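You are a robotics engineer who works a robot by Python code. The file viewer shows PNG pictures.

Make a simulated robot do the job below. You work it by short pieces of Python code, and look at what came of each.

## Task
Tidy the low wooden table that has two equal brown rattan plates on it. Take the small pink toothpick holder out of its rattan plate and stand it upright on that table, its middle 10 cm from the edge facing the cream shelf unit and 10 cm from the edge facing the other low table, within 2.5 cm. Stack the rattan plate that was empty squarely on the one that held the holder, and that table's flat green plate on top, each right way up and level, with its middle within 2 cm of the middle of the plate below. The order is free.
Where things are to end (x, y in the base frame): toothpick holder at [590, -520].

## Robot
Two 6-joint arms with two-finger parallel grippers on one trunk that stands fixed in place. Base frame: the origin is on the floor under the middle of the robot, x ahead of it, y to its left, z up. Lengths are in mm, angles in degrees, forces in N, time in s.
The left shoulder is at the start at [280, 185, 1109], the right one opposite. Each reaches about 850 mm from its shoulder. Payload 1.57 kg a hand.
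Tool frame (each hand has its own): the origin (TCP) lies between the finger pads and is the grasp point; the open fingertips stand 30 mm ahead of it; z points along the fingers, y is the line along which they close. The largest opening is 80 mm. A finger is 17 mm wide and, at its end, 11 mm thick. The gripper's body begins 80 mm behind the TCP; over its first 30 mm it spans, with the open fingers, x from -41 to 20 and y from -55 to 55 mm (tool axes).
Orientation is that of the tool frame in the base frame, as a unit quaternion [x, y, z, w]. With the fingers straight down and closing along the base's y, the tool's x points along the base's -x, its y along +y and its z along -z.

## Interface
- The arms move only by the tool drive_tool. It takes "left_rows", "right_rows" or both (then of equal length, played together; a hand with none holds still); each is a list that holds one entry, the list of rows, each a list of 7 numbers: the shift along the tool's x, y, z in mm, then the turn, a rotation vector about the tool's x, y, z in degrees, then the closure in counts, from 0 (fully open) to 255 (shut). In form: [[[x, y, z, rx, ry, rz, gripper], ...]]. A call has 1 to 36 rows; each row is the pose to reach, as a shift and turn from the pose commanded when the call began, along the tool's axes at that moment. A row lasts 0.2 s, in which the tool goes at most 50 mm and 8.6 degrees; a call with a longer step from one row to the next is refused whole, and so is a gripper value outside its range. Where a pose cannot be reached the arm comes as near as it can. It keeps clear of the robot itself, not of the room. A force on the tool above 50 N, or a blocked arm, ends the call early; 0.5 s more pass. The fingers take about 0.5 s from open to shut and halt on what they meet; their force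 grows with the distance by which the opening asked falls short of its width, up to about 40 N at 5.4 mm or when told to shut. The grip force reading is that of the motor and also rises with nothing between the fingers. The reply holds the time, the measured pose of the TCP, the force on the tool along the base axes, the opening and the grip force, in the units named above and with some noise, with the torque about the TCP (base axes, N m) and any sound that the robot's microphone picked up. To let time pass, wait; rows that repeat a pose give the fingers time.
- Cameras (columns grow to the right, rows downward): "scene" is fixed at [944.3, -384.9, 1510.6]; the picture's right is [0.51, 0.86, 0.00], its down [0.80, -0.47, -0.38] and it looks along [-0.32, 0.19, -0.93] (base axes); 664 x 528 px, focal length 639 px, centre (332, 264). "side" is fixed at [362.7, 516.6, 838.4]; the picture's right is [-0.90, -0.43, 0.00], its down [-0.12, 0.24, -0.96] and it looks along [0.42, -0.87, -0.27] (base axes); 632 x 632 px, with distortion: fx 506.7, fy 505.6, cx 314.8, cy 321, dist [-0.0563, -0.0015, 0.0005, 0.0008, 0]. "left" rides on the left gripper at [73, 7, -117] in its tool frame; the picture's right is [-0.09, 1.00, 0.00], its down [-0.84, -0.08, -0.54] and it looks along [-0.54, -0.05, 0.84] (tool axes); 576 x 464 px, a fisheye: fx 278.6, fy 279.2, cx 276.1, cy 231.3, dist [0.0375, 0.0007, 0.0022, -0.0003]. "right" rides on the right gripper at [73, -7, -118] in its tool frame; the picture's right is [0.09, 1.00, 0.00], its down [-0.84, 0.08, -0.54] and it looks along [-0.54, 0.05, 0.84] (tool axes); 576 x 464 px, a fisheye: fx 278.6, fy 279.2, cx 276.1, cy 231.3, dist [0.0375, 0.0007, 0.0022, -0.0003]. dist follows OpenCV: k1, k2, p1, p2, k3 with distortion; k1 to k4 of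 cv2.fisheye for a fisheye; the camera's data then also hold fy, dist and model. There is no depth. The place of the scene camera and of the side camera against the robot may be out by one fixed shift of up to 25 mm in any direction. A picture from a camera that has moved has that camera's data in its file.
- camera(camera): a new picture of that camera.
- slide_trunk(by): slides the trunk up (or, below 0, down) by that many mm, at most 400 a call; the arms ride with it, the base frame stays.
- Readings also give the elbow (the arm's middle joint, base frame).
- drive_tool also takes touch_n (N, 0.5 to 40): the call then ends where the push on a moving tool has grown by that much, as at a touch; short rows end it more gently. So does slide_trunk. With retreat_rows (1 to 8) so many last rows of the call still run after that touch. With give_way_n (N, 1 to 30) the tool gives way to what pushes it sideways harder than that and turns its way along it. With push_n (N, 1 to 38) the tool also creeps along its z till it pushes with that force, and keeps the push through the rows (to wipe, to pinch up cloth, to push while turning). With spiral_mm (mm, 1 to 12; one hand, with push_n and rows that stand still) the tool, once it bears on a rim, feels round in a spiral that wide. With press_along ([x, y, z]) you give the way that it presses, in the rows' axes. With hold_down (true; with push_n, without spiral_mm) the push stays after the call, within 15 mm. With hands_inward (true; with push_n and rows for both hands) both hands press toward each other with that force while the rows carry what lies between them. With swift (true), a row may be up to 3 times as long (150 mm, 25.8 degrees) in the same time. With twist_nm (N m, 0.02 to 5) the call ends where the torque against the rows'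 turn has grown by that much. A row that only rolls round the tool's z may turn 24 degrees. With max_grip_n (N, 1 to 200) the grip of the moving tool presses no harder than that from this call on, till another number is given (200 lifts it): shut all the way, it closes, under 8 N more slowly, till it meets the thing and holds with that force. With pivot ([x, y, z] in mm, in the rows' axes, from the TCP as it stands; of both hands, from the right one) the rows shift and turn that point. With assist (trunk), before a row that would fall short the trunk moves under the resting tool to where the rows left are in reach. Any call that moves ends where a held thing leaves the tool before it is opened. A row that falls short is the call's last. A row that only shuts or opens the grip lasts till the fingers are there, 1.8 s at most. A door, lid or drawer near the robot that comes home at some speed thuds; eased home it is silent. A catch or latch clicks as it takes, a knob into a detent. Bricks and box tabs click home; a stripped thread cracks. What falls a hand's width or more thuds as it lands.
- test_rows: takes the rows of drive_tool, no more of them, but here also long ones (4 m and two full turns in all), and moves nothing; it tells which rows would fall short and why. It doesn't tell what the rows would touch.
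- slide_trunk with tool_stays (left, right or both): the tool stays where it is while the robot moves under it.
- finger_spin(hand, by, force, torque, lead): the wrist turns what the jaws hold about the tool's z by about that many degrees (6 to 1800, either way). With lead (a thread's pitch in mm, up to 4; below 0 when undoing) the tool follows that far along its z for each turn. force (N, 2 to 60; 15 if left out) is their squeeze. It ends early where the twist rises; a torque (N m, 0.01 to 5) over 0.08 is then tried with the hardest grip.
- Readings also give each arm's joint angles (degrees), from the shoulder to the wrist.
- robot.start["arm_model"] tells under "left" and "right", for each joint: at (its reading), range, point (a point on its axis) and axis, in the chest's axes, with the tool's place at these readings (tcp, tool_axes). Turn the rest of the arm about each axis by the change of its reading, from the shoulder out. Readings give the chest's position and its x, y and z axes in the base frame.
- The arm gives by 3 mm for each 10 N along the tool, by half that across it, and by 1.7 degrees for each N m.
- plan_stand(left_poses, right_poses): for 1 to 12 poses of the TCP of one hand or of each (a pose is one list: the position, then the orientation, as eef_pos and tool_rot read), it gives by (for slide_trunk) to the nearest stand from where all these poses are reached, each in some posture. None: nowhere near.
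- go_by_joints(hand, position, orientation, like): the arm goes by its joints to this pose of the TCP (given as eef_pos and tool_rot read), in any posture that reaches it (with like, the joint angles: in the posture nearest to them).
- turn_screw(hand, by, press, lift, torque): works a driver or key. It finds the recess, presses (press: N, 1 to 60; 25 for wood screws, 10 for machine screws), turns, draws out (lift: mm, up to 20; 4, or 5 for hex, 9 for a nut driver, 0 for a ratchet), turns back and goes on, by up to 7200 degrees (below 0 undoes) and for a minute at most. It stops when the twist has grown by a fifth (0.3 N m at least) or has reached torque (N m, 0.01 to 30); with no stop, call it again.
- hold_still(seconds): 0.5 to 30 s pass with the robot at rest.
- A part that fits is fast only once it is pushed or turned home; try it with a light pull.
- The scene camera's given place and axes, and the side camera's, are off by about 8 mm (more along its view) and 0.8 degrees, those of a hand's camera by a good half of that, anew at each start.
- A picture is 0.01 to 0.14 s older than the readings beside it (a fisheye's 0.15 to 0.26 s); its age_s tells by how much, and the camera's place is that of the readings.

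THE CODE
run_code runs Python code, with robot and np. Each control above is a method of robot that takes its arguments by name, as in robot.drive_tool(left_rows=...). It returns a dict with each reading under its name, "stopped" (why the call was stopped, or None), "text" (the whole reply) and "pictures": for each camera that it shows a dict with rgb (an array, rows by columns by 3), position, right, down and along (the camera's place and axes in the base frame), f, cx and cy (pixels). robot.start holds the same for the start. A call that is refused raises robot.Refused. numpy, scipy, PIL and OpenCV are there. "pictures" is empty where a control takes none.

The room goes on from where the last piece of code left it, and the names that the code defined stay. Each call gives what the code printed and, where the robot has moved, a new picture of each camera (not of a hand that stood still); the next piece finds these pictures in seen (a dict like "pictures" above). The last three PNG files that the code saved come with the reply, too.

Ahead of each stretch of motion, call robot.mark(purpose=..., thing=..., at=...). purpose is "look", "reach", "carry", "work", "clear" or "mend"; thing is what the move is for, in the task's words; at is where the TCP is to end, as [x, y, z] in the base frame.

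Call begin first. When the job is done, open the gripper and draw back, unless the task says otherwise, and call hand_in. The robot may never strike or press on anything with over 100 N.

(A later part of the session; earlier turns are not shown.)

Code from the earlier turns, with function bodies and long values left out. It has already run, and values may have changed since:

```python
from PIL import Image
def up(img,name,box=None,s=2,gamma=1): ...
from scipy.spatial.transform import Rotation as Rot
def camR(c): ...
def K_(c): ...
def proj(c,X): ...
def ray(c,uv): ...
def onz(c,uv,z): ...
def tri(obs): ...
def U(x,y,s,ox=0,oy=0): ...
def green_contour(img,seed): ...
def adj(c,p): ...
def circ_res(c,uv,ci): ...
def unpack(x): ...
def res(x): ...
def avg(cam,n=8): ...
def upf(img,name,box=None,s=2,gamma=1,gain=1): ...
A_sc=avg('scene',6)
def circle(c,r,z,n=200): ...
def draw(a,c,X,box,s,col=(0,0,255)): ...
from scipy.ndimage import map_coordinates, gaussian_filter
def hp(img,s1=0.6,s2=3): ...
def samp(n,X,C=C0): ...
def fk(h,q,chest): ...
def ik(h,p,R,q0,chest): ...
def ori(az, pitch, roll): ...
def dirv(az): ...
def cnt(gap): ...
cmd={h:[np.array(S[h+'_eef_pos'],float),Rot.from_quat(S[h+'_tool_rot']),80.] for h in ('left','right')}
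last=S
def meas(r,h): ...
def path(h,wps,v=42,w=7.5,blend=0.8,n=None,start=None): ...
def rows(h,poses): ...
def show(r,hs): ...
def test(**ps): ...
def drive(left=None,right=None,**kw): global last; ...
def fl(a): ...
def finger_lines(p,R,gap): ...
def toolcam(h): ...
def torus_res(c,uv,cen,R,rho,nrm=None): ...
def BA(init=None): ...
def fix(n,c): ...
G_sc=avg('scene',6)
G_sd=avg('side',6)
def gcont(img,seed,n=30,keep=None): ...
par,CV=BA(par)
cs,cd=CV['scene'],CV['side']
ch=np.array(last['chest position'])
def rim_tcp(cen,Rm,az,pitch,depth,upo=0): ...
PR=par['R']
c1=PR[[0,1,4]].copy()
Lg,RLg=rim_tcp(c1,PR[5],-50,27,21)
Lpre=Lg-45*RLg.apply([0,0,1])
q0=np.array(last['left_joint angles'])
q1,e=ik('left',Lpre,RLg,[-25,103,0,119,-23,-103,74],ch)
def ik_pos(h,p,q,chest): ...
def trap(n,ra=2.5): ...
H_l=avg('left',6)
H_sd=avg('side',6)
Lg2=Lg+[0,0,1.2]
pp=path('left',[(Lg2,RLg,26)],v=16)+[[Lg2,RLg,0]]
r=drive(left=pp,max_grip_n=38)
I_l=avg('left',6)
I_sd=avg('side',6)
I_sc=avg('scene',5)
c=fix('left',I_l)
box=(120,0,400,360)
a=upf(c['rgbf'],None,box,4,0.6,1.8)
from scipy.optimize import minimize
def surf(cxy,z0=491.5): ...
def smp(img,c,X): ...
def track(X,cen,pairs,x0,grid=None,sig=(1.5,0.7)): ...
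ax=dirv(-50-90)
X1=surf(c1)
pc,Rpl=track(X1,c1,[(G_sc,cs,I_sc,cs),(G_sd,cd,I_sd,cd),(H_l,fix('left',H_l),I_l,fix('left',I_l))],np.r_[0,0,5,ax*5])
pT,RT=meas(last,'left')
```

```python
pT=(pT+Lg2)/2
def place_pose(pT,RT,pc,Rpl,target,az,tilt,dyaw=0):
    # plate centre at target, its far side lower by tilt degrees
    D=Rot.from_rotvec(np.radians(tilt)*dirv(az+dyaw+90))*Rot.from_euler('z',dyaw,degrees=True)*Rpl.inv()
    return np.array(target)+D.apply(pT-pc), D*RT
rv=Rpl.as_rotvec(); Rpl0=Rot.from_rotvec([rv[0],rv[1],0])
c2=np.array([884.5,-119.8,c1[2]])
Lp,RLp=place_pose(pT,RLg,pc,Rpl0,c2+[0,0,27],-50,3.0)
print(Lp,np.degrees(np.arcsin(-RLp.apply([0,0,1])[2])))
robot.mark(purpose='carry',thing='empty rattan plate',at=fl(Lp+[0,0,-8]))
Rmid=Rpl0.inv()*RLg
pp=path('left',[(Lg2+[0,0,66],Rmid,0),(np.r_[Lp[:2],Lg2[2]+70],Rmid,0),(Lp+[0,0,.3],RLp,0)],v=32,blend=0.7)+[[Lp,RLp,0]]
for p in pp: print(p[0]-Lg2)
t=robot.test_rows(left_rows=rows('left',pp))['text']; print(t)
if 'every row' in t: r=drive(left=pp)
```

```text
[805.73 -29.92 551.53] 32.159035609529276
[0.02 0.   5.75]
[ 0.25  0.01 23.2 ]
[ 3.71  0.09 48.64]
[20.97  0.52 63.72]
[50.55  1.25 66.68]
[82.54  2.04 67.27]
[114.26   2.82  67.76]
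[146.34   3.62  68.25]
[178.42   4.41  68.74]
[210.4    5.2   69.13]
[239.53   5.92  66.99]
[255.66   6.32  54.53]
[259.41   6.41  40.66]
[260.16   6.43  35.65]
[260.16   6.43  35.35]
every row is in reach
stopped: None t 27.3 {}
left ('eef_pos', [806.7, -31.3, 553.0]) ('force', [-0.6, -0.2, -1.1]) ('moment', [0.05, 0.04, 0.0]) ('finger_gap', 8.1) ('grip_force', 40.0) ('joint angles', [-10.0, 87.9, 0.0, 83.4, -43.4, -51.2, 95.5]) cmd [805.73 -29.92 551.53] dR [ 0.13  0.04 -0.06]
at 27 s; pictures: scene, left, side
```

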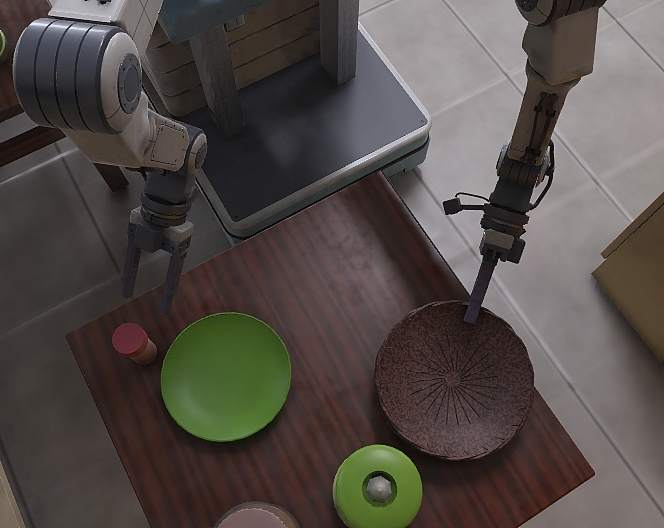

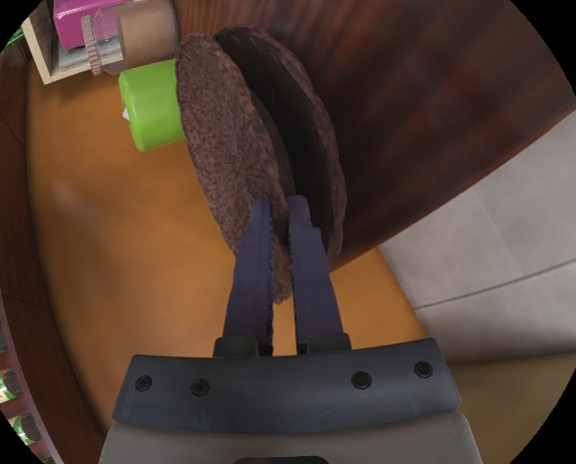

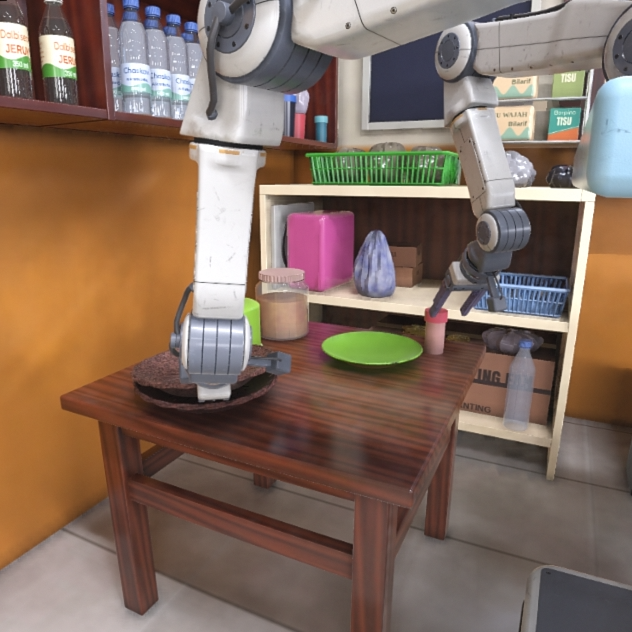

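```python
J_l=avg('left',6); J_sd=avg('side',6); J_sc=avg('scene',5)
pc2,Rpl2=track(X1,c1,[(G_sc,cs,J_sc,cs),(H_l,fix('left',H_l),J_l,fix('left',J_l))],np.r_[c2+[0,0,28]-c1,-ax*6])
print('offset to plate 2',pc2-c2)
c=fix('left',J_l); box=(130,0,400,330); a=upf(c['rgbf'],None,box,4.5,0.6,1.8)
draw(a,c,circle(c2,PR[5],c2[2]),box,4.5,(0,255,255)); draw(a,c,pc2+Rpl2.apply(circle([0,0],PR[5],0)),box,4.5,(255,255,0))
Image.fromarray(np.rot90(a,-1)).save('a.png')
box=(120,320,310,430); a=upf(J_sd['rgbf'],None,box,8,0.6,1.5)
draw(a,cd,circle(c2,PR[5],c2[2]),box,8,(0,255,255)); draw(a,cd,pc2+Rpl2.apply(circle([0,0],PR[5],0)),box,8,(255,255,0))
Image.fromarray(a).save('b.png')
p,R=meas(last,'left')
for z in (30,20,10,3,0):
    y=4.05+11+(3 if z<=0 else 0); Q=p+R.apply([0,y,z]); rr=np.linalg.norm(Q[:2]-c2[:2]); print(z,round(rr,1),round(Q[2],1),'above wall',round(Q[2]-(491.5+.47*(rr-69)),1))
```

```text
track [262.67  10.81  23.98] [2.04 5.07 2.12] [0.85 0.45]
offset to plate 2 [ 2.35  0.58 23.98]
30 100.5 524.3 above wall 18.0
20 109.0 529.6 above wall 19.3
10 117.4 534.9 above wall 20.7
3 123.3 538.7 above wall 21.6
0 127.5 537.7 above wall 18.8
at 27 s; pictures: a.png, b.png
```

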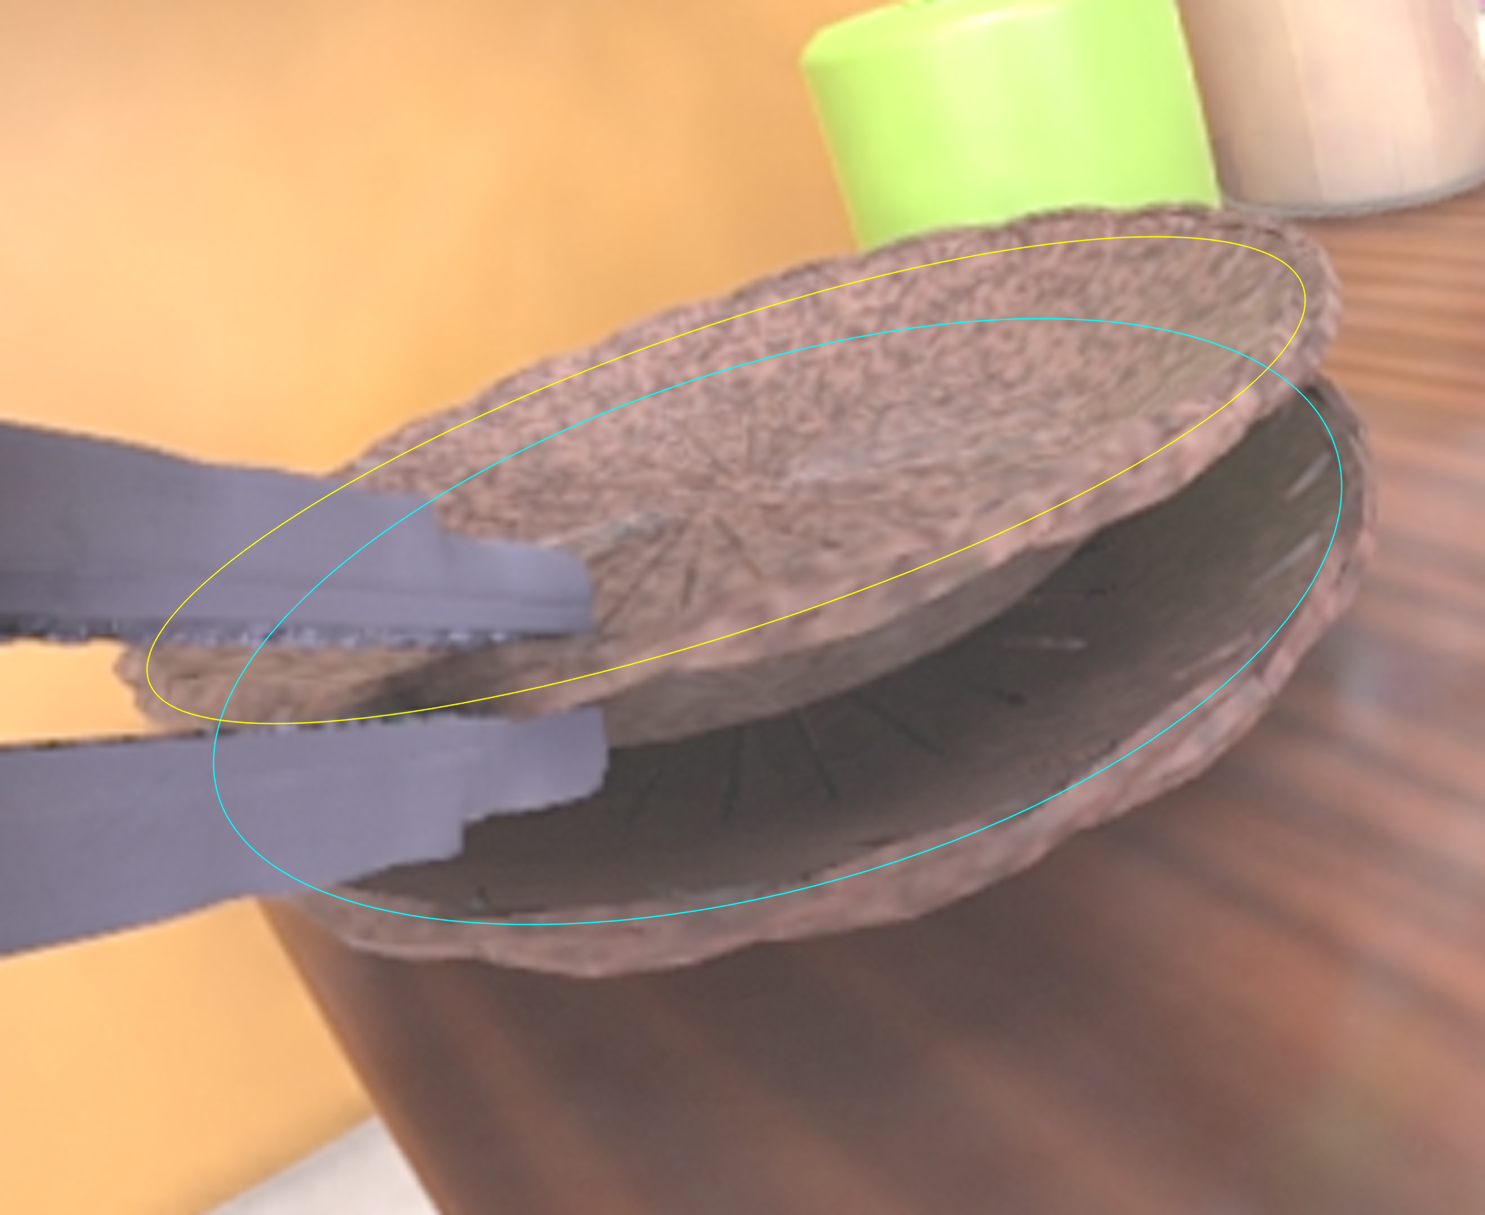

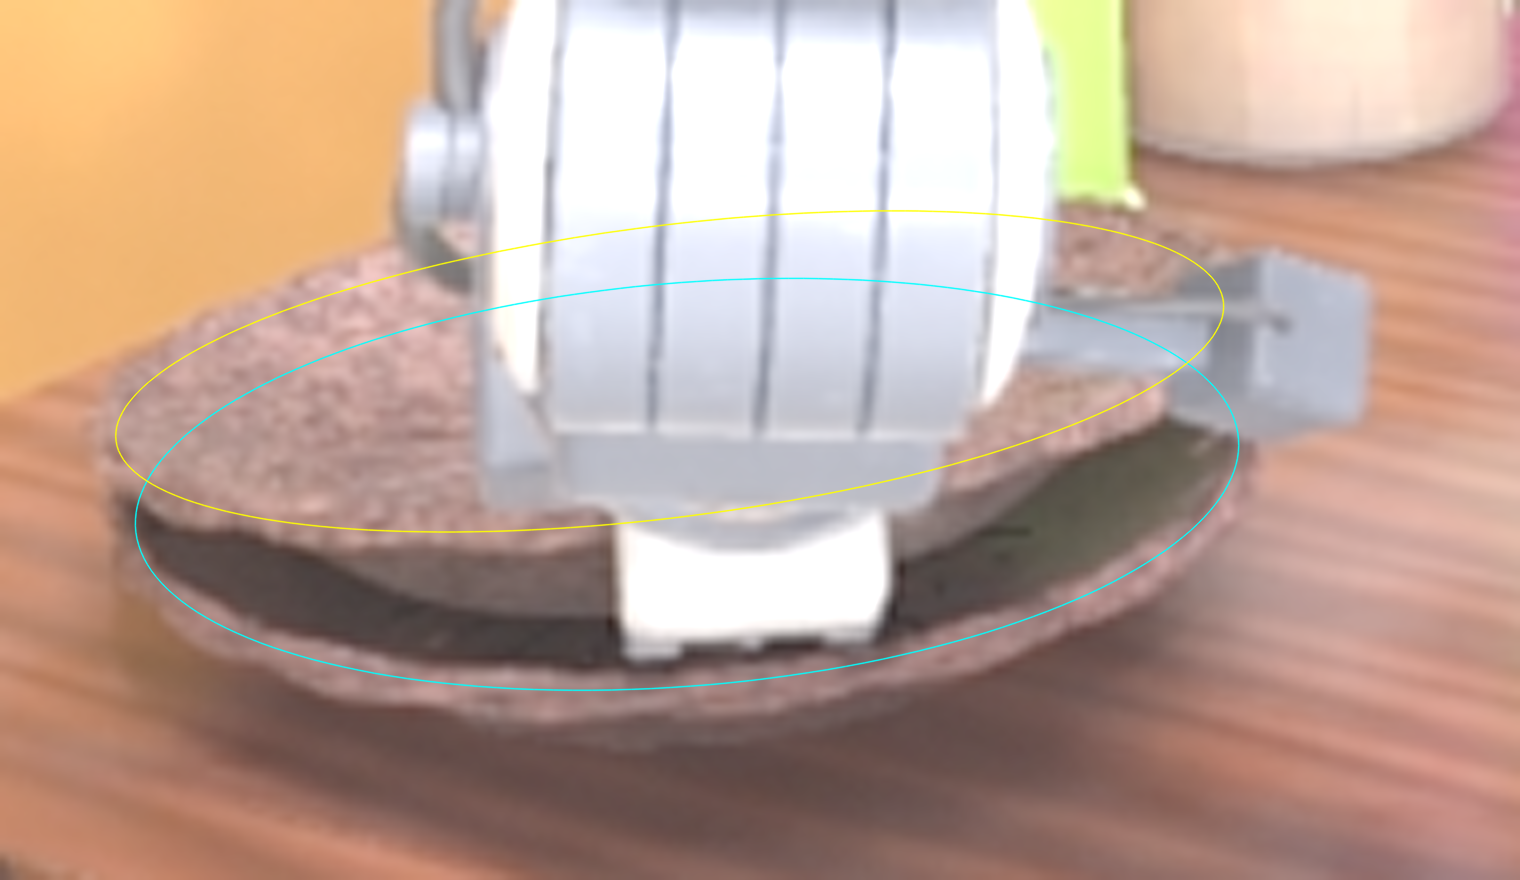

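```python
Lq=Lp+[-2.5,0,-12.5]; RLq=Rot.from_rotvec(np.radians([-0.4,-2.4,0]))*RLp
robot.mark(purpose='carry',thing='empty rattan plate',at=fl(Lq))
pp=path('left',[(Lq,RLq,0)],v=4)
r=drive(left=pp,touch_n=3)
K_l=avg('left',5); K_sd=avg('side',5)
c=fix('left',K_l); box=(130,0,400,330); a=upf(c['rgbf'],None,box,4.5,0.6,1.8)
draw(a,c,circle(c2,PR[5],c2[2]),box,4.5,(0,255,255))
Image.fromarray(np.rot90(a,-1)).save('a.png')
box=(120,320,310,430); a=upf(K_sd['rgbf'],None,box,8,0.6,1.5)
draw(a,cd,circle(c2,PR[5],c2[2]),box,8,(0,255,255))
Image.fromarray(a).save('b.png')
p,R=meas(last,'left')
for z in (30,20,10,3,0):
    y=4.05+11+(3 if z<=0 else 0); Q=p+R.apply([0,y,z]); rr=np.linalg.norm(Q[:2]-c2[:2]); print(z,round(rr,1),round(Q[2],1),'above wall',round(Q[2]-(491.5+.47*(rr-69)),1))
```

```text
stopped: None t 29.0 {}
left ('eef_pos', [803.2, -29.7, 540.9]) ('force', [1.4, -0.6, 1.4]) ('moment', [0.01, 0.02, 0.01]) ('finger_gap', 8.2) ('grip_force', 40.1) ('joint angles', [-10.0, 91.0, 0.0, 81.6, -41.6, -54.2, 92.5]) cmd [803.23 -29.92 539.03] dR [-0.21 -0.18 -0.04]
30 102.9 512.9 above wall 5.5
20 111.5 517.9 above wall 6.4
10 120.2 522.9 above wall 7.3
3 126.3 526.4 above wall 8.0
0 130.4 525.3 above wall 5.0
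at 29 s; pictures: scene, left, side, a.png, b.png
```

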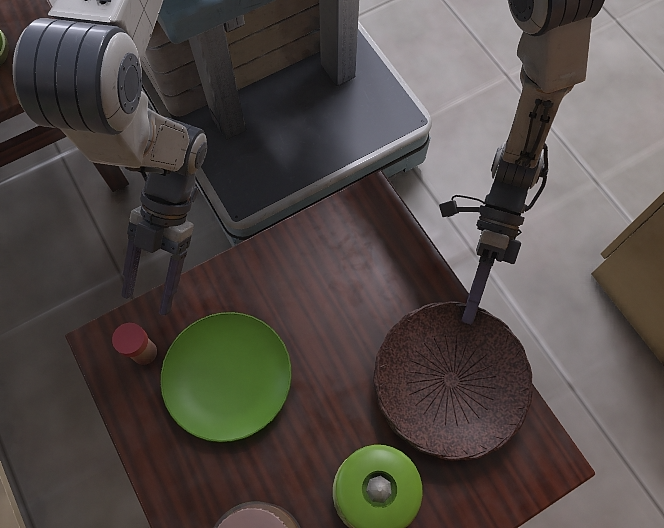

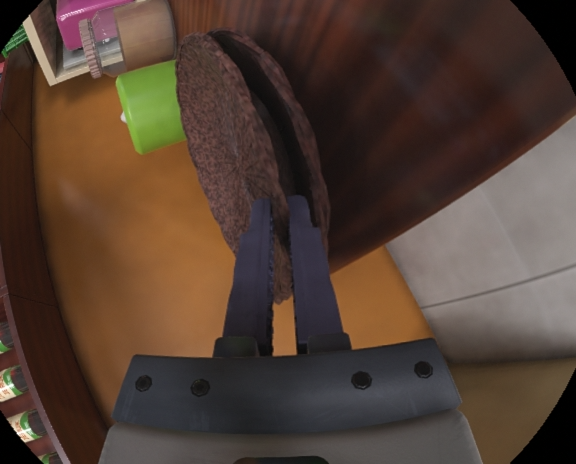

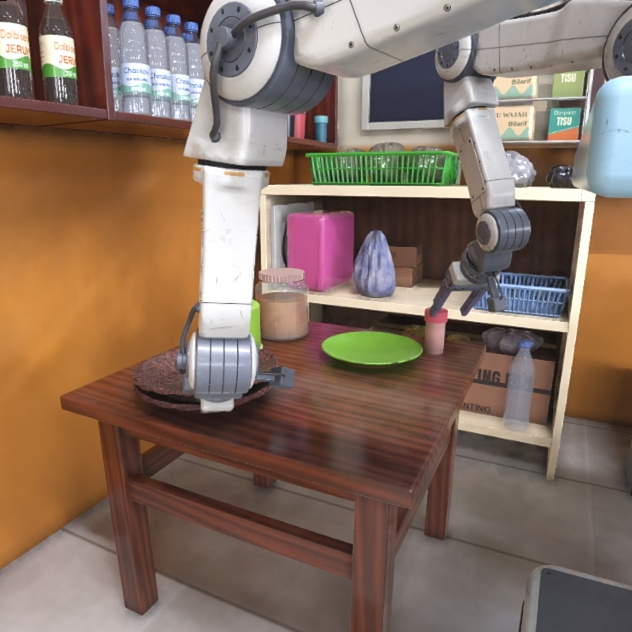

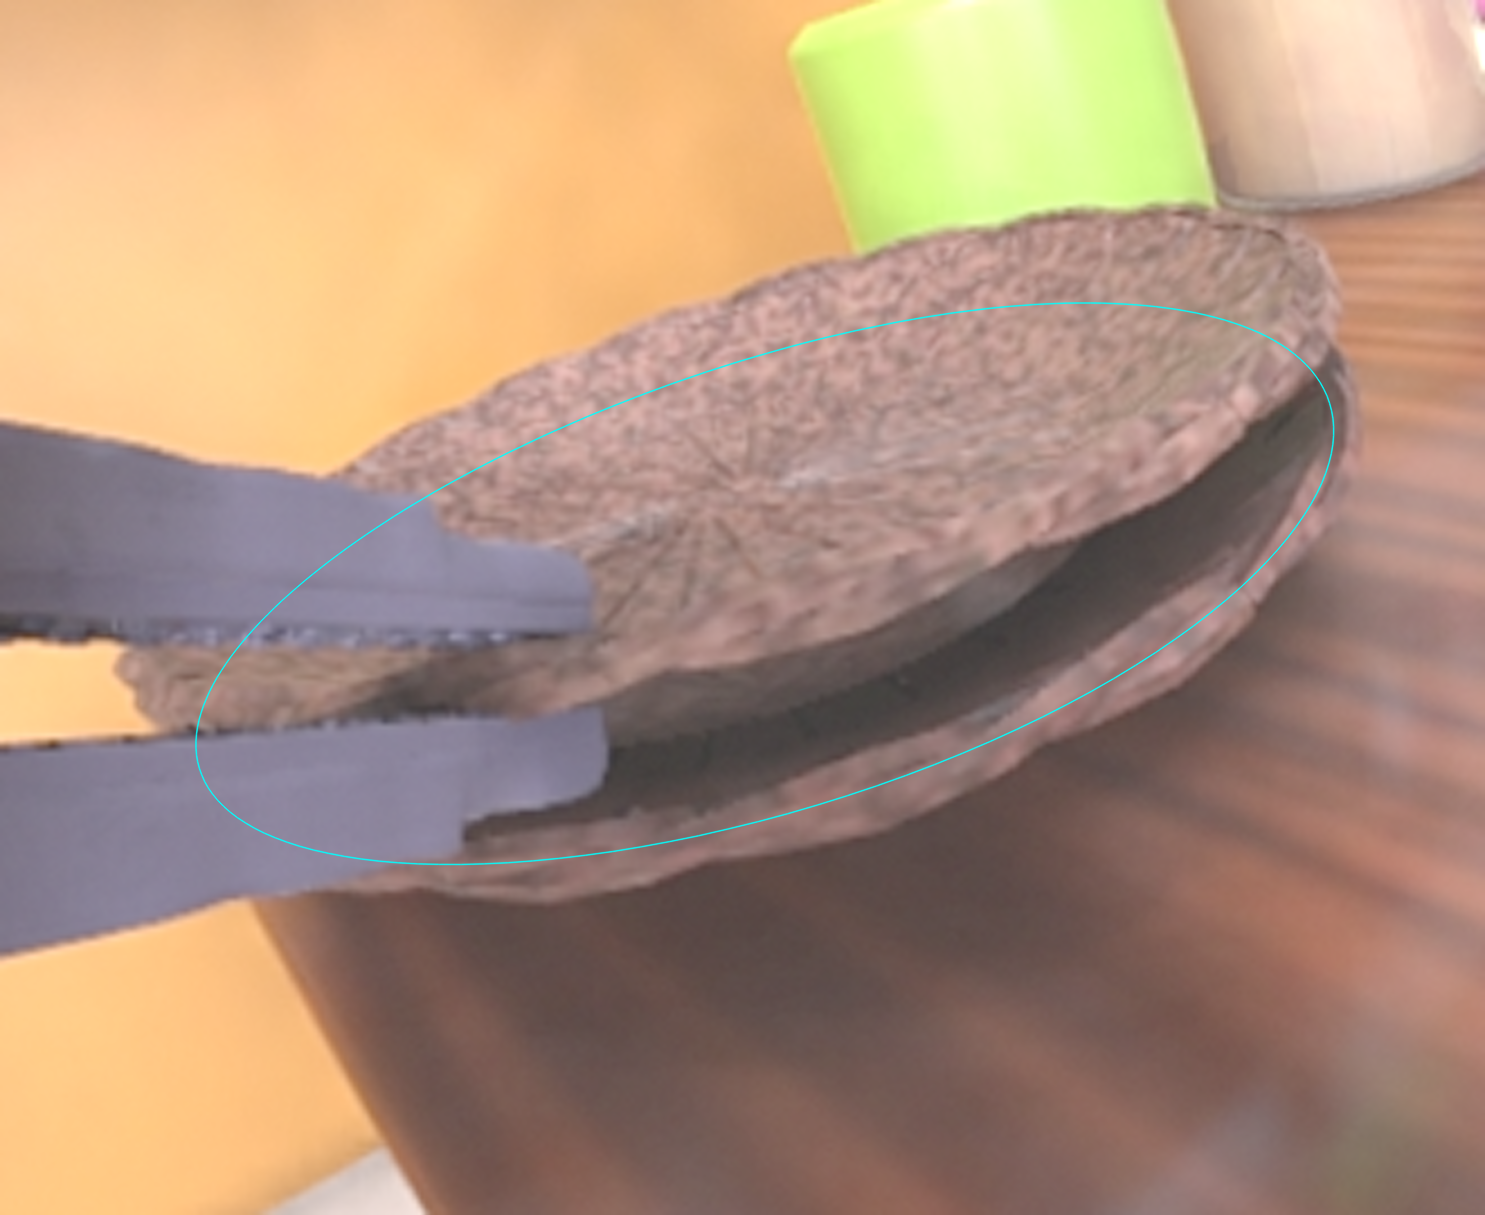

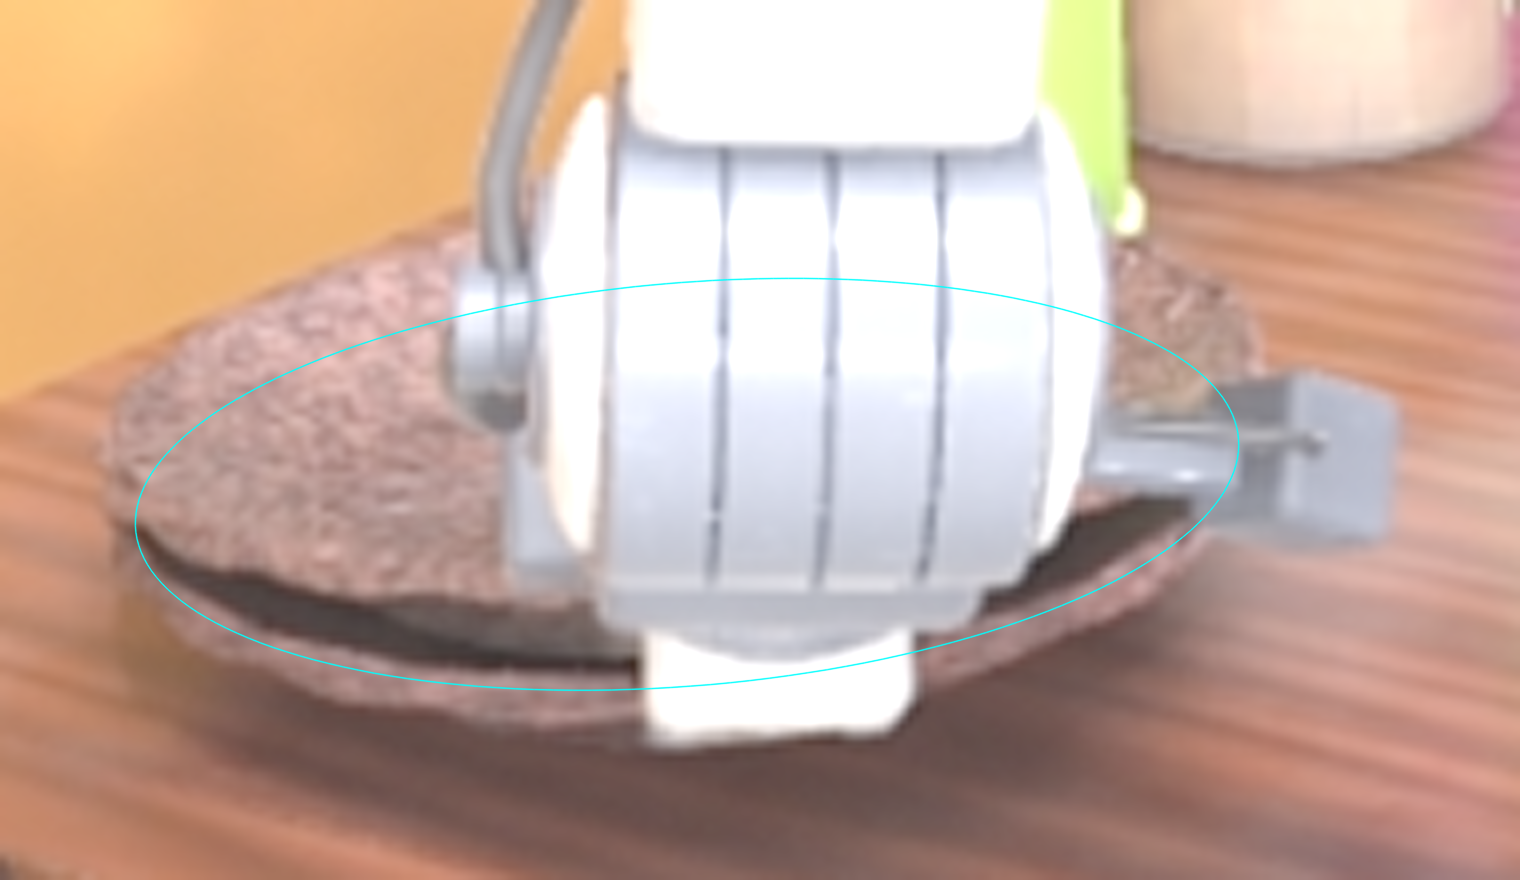

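```python
outv=-dirv(-50)*np.cos(np.radians(25))+[0,0,np.sin(np.radians(25))]
Lb=Lq+135*outv
robot.mark(purpose='clear',thing='empty rattan plate',at=fl(Lb))
pp=[[Lq,RLq,15.5]]+[[Lq+s*outv,RLq,g] for s,g in [(4,15.5),(11,15.5),(20,15.5),(31,15.5),(47,15.5),(70,15.5),(98,35),(122,60),(135,80)]]
r=drive(left=pp); print(r['text'])
L_l=avg('left',5); L_sd=avg('side',6); L_sc=avg('scene',5)
pc3,Rpl3=track(X1,c1,[(G_sc,cs,L_sc,cs),(G_sd,cd,L_sd,cd)],np.r_[c2+[0,0,13]-c1,0,0,4],grid=[np.r_[a,b,0,0,0,w] for a in np.arange(-6,7,2) for b in np.arange(-6,7,2) for w in (-4,0,4)])
print('offset',pc3-c2)
box=(120,320,310,430); a=upf(L_sd['rgbf'],None,box,8,0.6,1.5)
draw(a,cd,circle(c2,PR[5],c2[2]),box,8,(0,255,255));draw(a,cd,pc3+Rpl3.apply(circle([0,0],PR[5],0)),box,8,(255,255,0))
Image.fromarray(a).save('b.png')
```

```text
stopped: None t 31.8 {}
left ('eef_pos', [724.0, 63.2, 596.3]) ('force', [0.1, -0.5, 0.5]) ('moment', [0.01, -0.01, 0.0]) ('finger_gap', 79.9) ('grip_force', 0.0) ('joint angles', [4.2, 79.7, 0.0, 110.0, -48.6, -66.1, 78.2]) cmd [724.59  63.81 596.08] dR [ 0.04 -0.13  0.12]
t: 31.8
left_eef_pos: [724.0, 63.2, 596.3]
left_tool_rot: [-0.285, 0.819, -0.46, 0.192]
left_force: [0.1, -0.5, 0.5]
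left_moment: [0.01, -0.01, 0.0]
left_finger_gap: 79.9
left_grip_force: 0.0
left_joint angles: [4.2, 79.7, 0.0, 110.0, -48.6, -66.1, 78.2]
left_elbow: [609.8, 210.1, 1002.6]
right_eef_pos: [546.7, -453.5, 601.6]
right_tool_rot: [0.428, 0.819, -0.174, 0.339]
right_force: [0.8, 0.7, 0.4]
right_moment: [0.02, 0.02, -0.01]
right_finger_gap: 54.1
right_grip_force: 0.0
right_joint angles: [38.7, 73.9, 0.0, 133.3, 11.8, -71.2, 8.0]
right_elbow: [534.4, -389.7, 1037.2]
left joints allow a turn about the tool's z of: [250.0, -90.0]
trunk travel left (down, up): [-574.0, 416.0]
chest position: [280.2, -0.3, 978.7]
chest axes: [[1.0, -0.0001, -0.0001], [0.0001, 1.0, 0.0], [0.0001, 0.0, 1.0]]
track [249.5   22.3   17.52] [-2.69 -6.48 14.95] [0.39 0.15]
offset [-10.82  12.07  17.52]
at 32 s; pictures: scene, left, side, b.png
```

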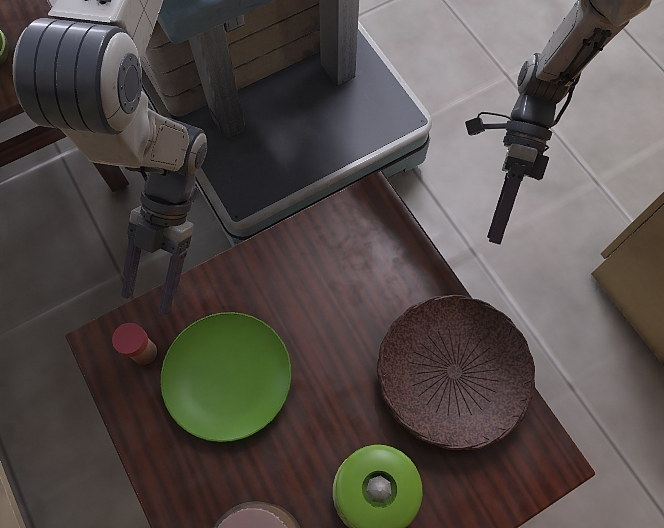

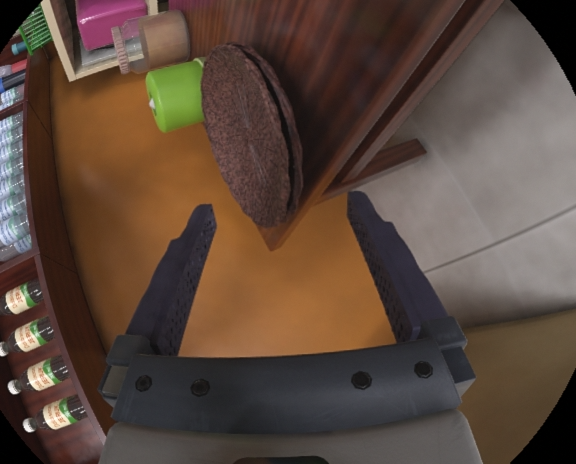

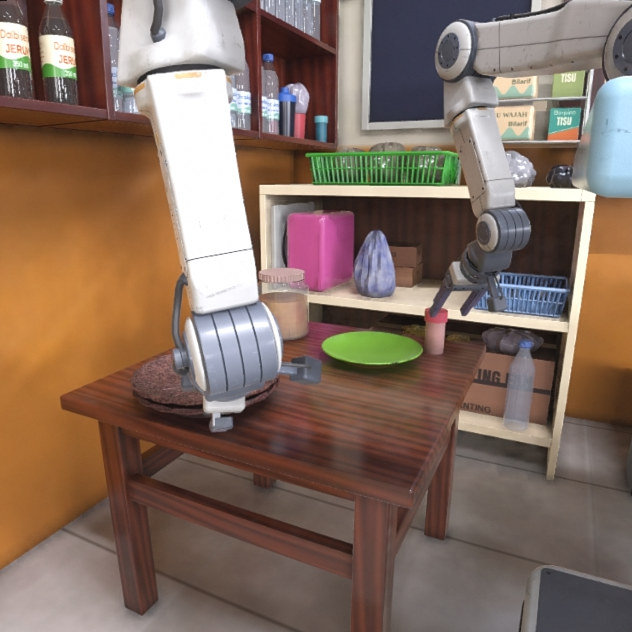

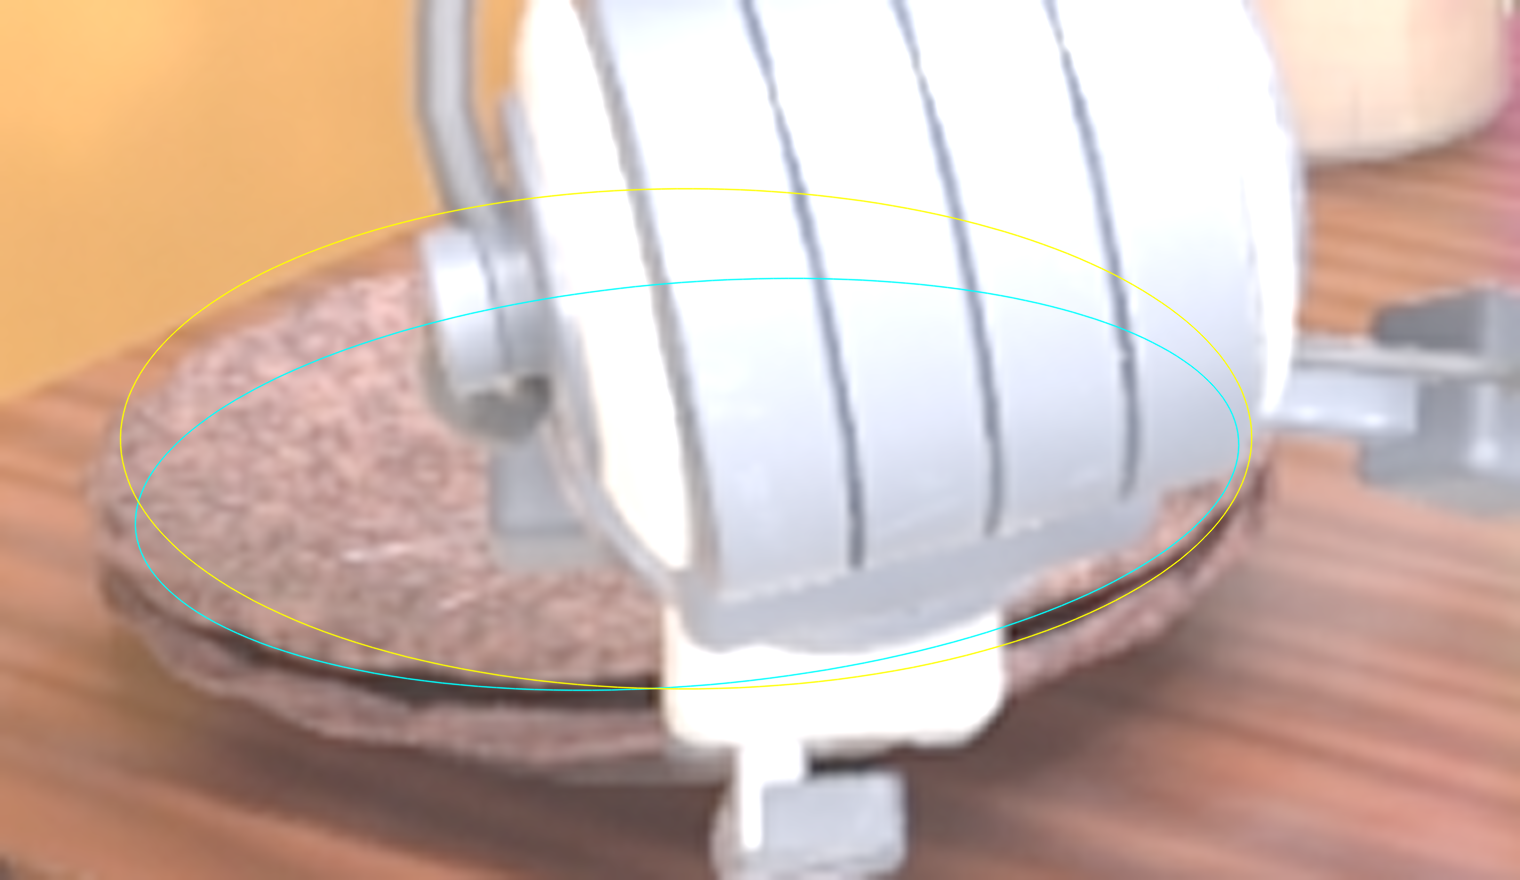

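```python
print(onz(cs,[453.5,373],504))
def track2(X,cen,pairs,x0,grid=None,sig=(1.0,0.6),lev=0.0):
    x=np.array(x0,float)
    for s1 in sig:
        D=[(smp(hp(a['rgbf'],s1,s1*4),ca,X),hp(b['rgbf'],s1,s1*4),cb) for a,ca,b,cb in pairs]
        def f(x,v=False):
            Y=Rot.from_rotvec(np.radians(x[3:]*0.5)).apply(X-cen)+cen+x[:3]
            n=[np.corrcoef(t,smp(im,cb,Y))[0,1] for t,im,cb in D]
            return n if v else -sum(n)
        if grid is not None: x=min([x+g for g in grid],key=f); grid=None
        o=minimize(f,x,method='Nelder-Mead',options=dict(initial_simplex=np.r_[[x],x+np.eye(6)*s1],xatol=.03,fatol=1e-4)); x=o.x
    print('track',x[:3],x[3:]*.5,np.round(f(x,True),2)); return cen+x[:3],Rot.from_rotvec(np.radians(x[3:]*.5))
g0=onz(cs,[453.5,373],504)[0]
pc3,Rpl3=track2(X1,c1,[(G_sc,cs,L_sc,cs),(H_l,fix('left',H_l),L_l,fix('left',L_l))],np.r_[g0[:2]-c1[:2],13,0,0,0],grid=[np.r_[a,b,0,0,0,w] for a in (-1.5,0,1.5) for b in (-1.5,0,1.5) for w in np.arange(-20,21,2)])
print(pc3,pc3-c2)
c=fix('left',L_l); box=(160,10,340,260); a=upf(c['rgbf'],None,box,6,0.6,1.8)
for dz in (0,-13): draw(a,c,circle(pc3,PR[5],pc3[2]+dz),box,6,(0,255,255))
Image.fromarray(np.rot90(a,-1)).save('a.png')
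box=(120,320,310,430); a=upf(L_sd['rgbf'],None,box,8,0.6,1.5)
for z in (c2[2],pc3[2]): draw(a,cd,circle(pc3,PR[5],z),box,8,(0,255,255))
Image.fromarray(a).save('b.png')
box=(360,280,550,470); a=upf(L_sc['rgbf'],None,box,6,0.6,1.5)
draw(a,cs,circle(pc3,120,c2[2]),box,6,(0,255,255))
Image.fromarray(a).save('c.png')
```

```text
[[ 877.06 -108.64  504.  ]]
track [251.23  23.86  11.35] [-0.14 -0.29  0.96] [0.9  0.53]
[ 875.41 -106.16  522.24] [-9.09 13.64 11.35]
at 32 s; pictures: a.png, b.png, c.png
```

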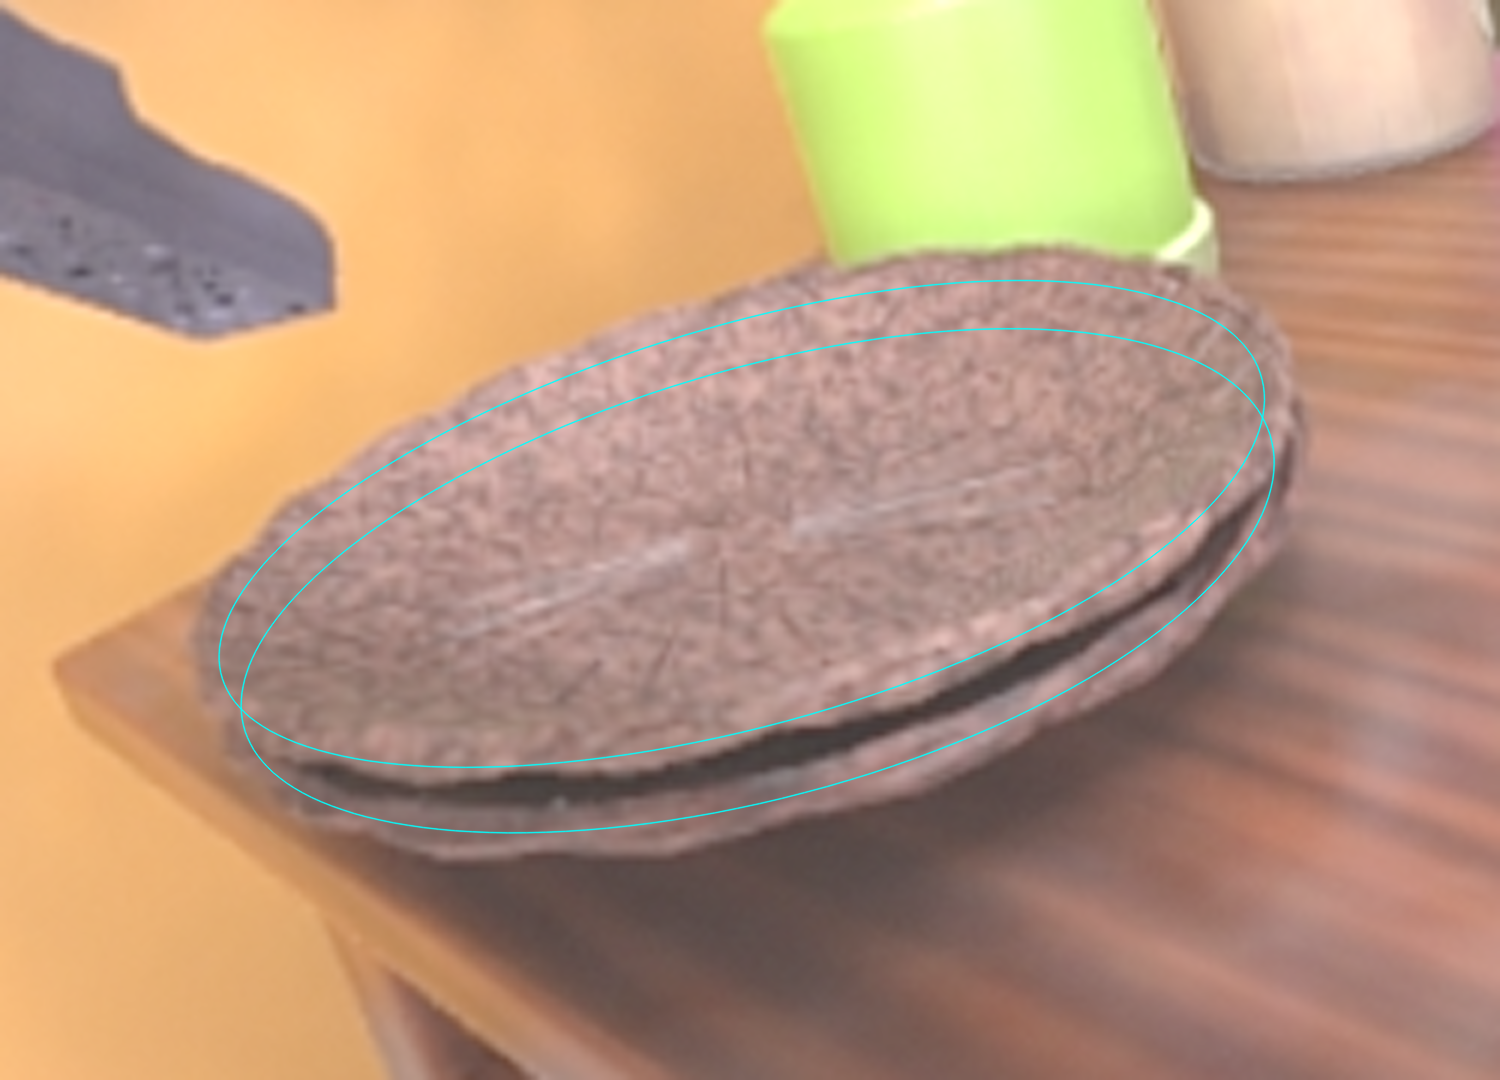

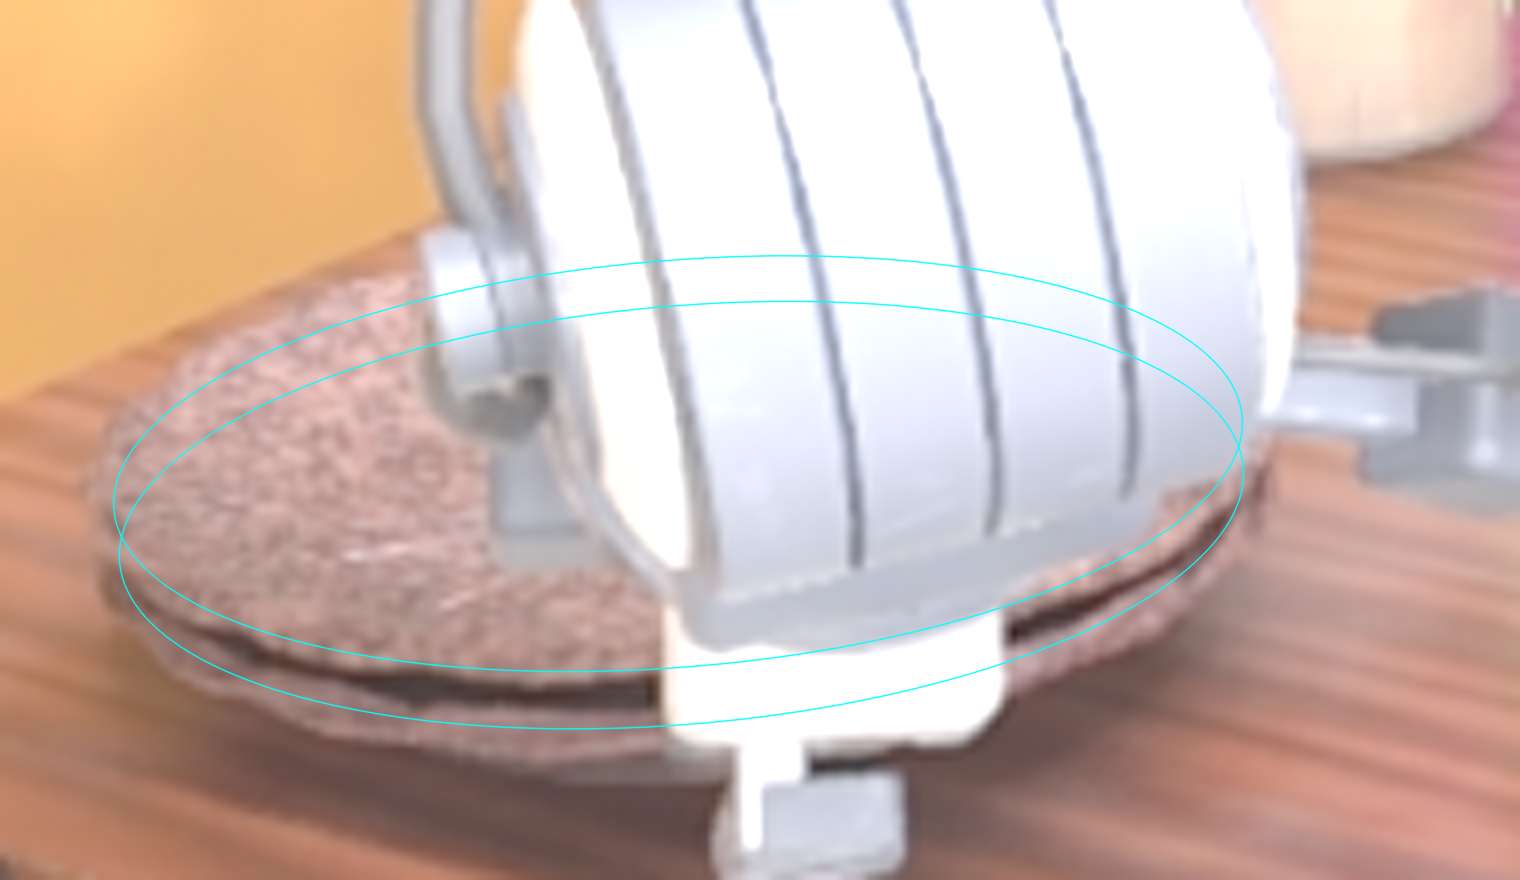

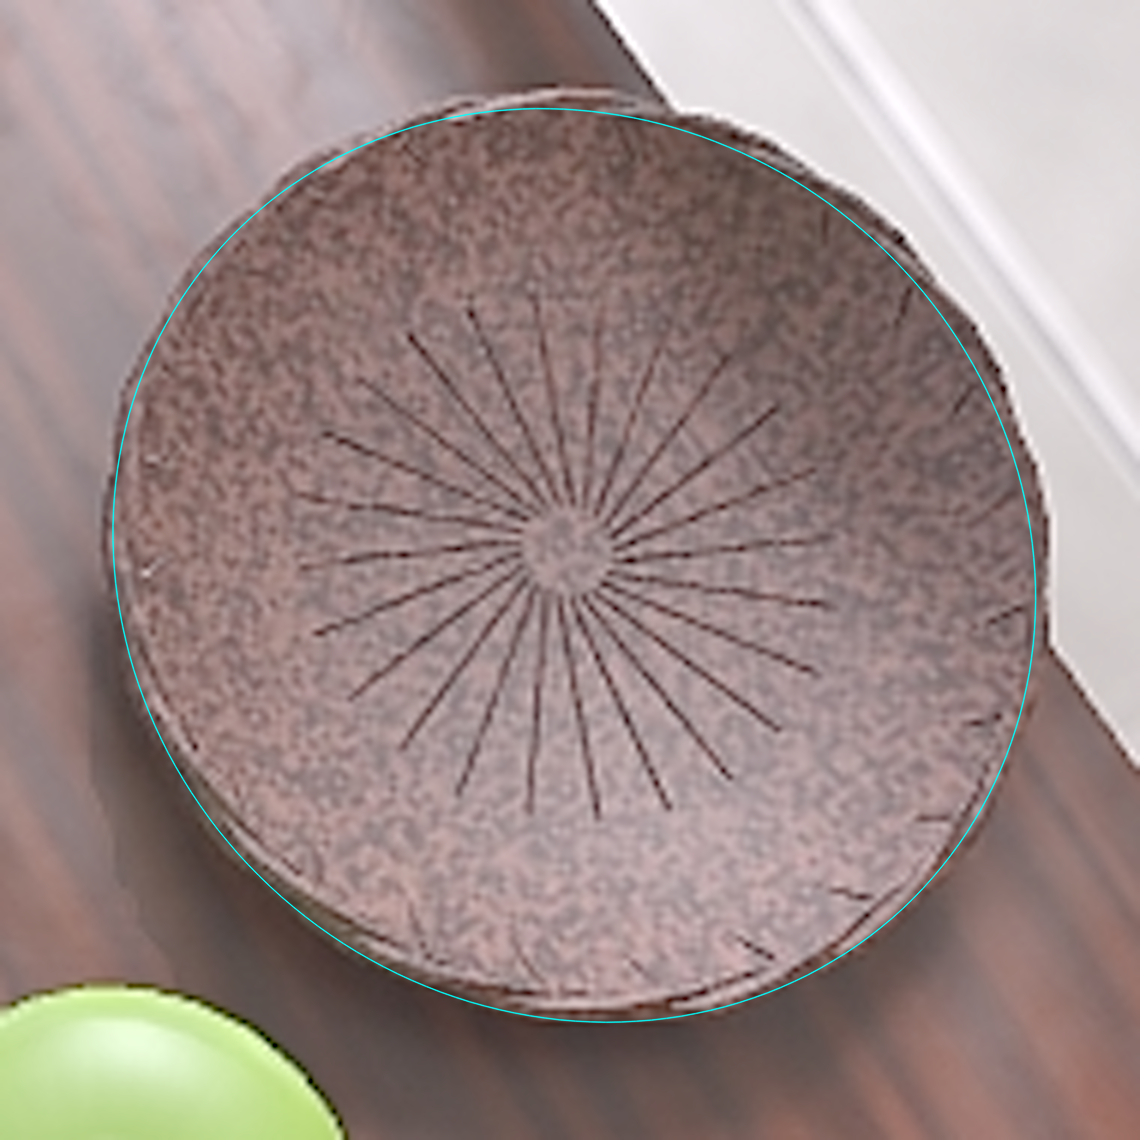

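```python
Gc=par['G'].copy(); print(Gc)
ims=[]
for V,box in ((H_l,(150,0,215,125)),(I_l,(140,0,205,125))):
    c=fix('left',V); a=upf(c['rgbf'],None,box,11,0.55,2.2)
    a0=a.copy()
    for rr,z in [(101,503.7),(59,477.5)]: draw(a,c,circle(Gc,rr,z),box,11,(0,0,255))
    ims+= [np.rot90(a,-1)]
Image.fromarray(np.concatenate(ims,0)).save('a.png')
c=CV['Fr']
for uv in [U(1000,298,6,340,80)]:
    for z in (477,478,480): print(z,np.linalg.norm(onz(c,uv,z)[0,:2]-Gc[:2]))
for z in (477,478,480): print('side',z,np.linalg.norm(onz(cd,U(690,540,10,305,315),z)[0,:2]-Gc[:2]))
# shading across the plate
g=A_sc['rgbf'][300:455,150:305]; a=upf(np.clip((g[...,0:1]-45)*5,0,255).repeat(3,2),None,None,6); b=upf(np.clip((g[...,1:2]-75)*5,0,255).repeat(3,2),None,None,6)
Image.fromarray(np.concatenate([a,b],1)).save('b.png')
```

```text
[ 696.64 -417.98  503.73  101.04]
477 57.24636160266648
478 59.05693317059399
480 62.678078196314516
side 477 58.70426224816455
side 478 61.30509450492007
side 480 66.50993848808912
at 32 s; pictures: a.png, b.png
```

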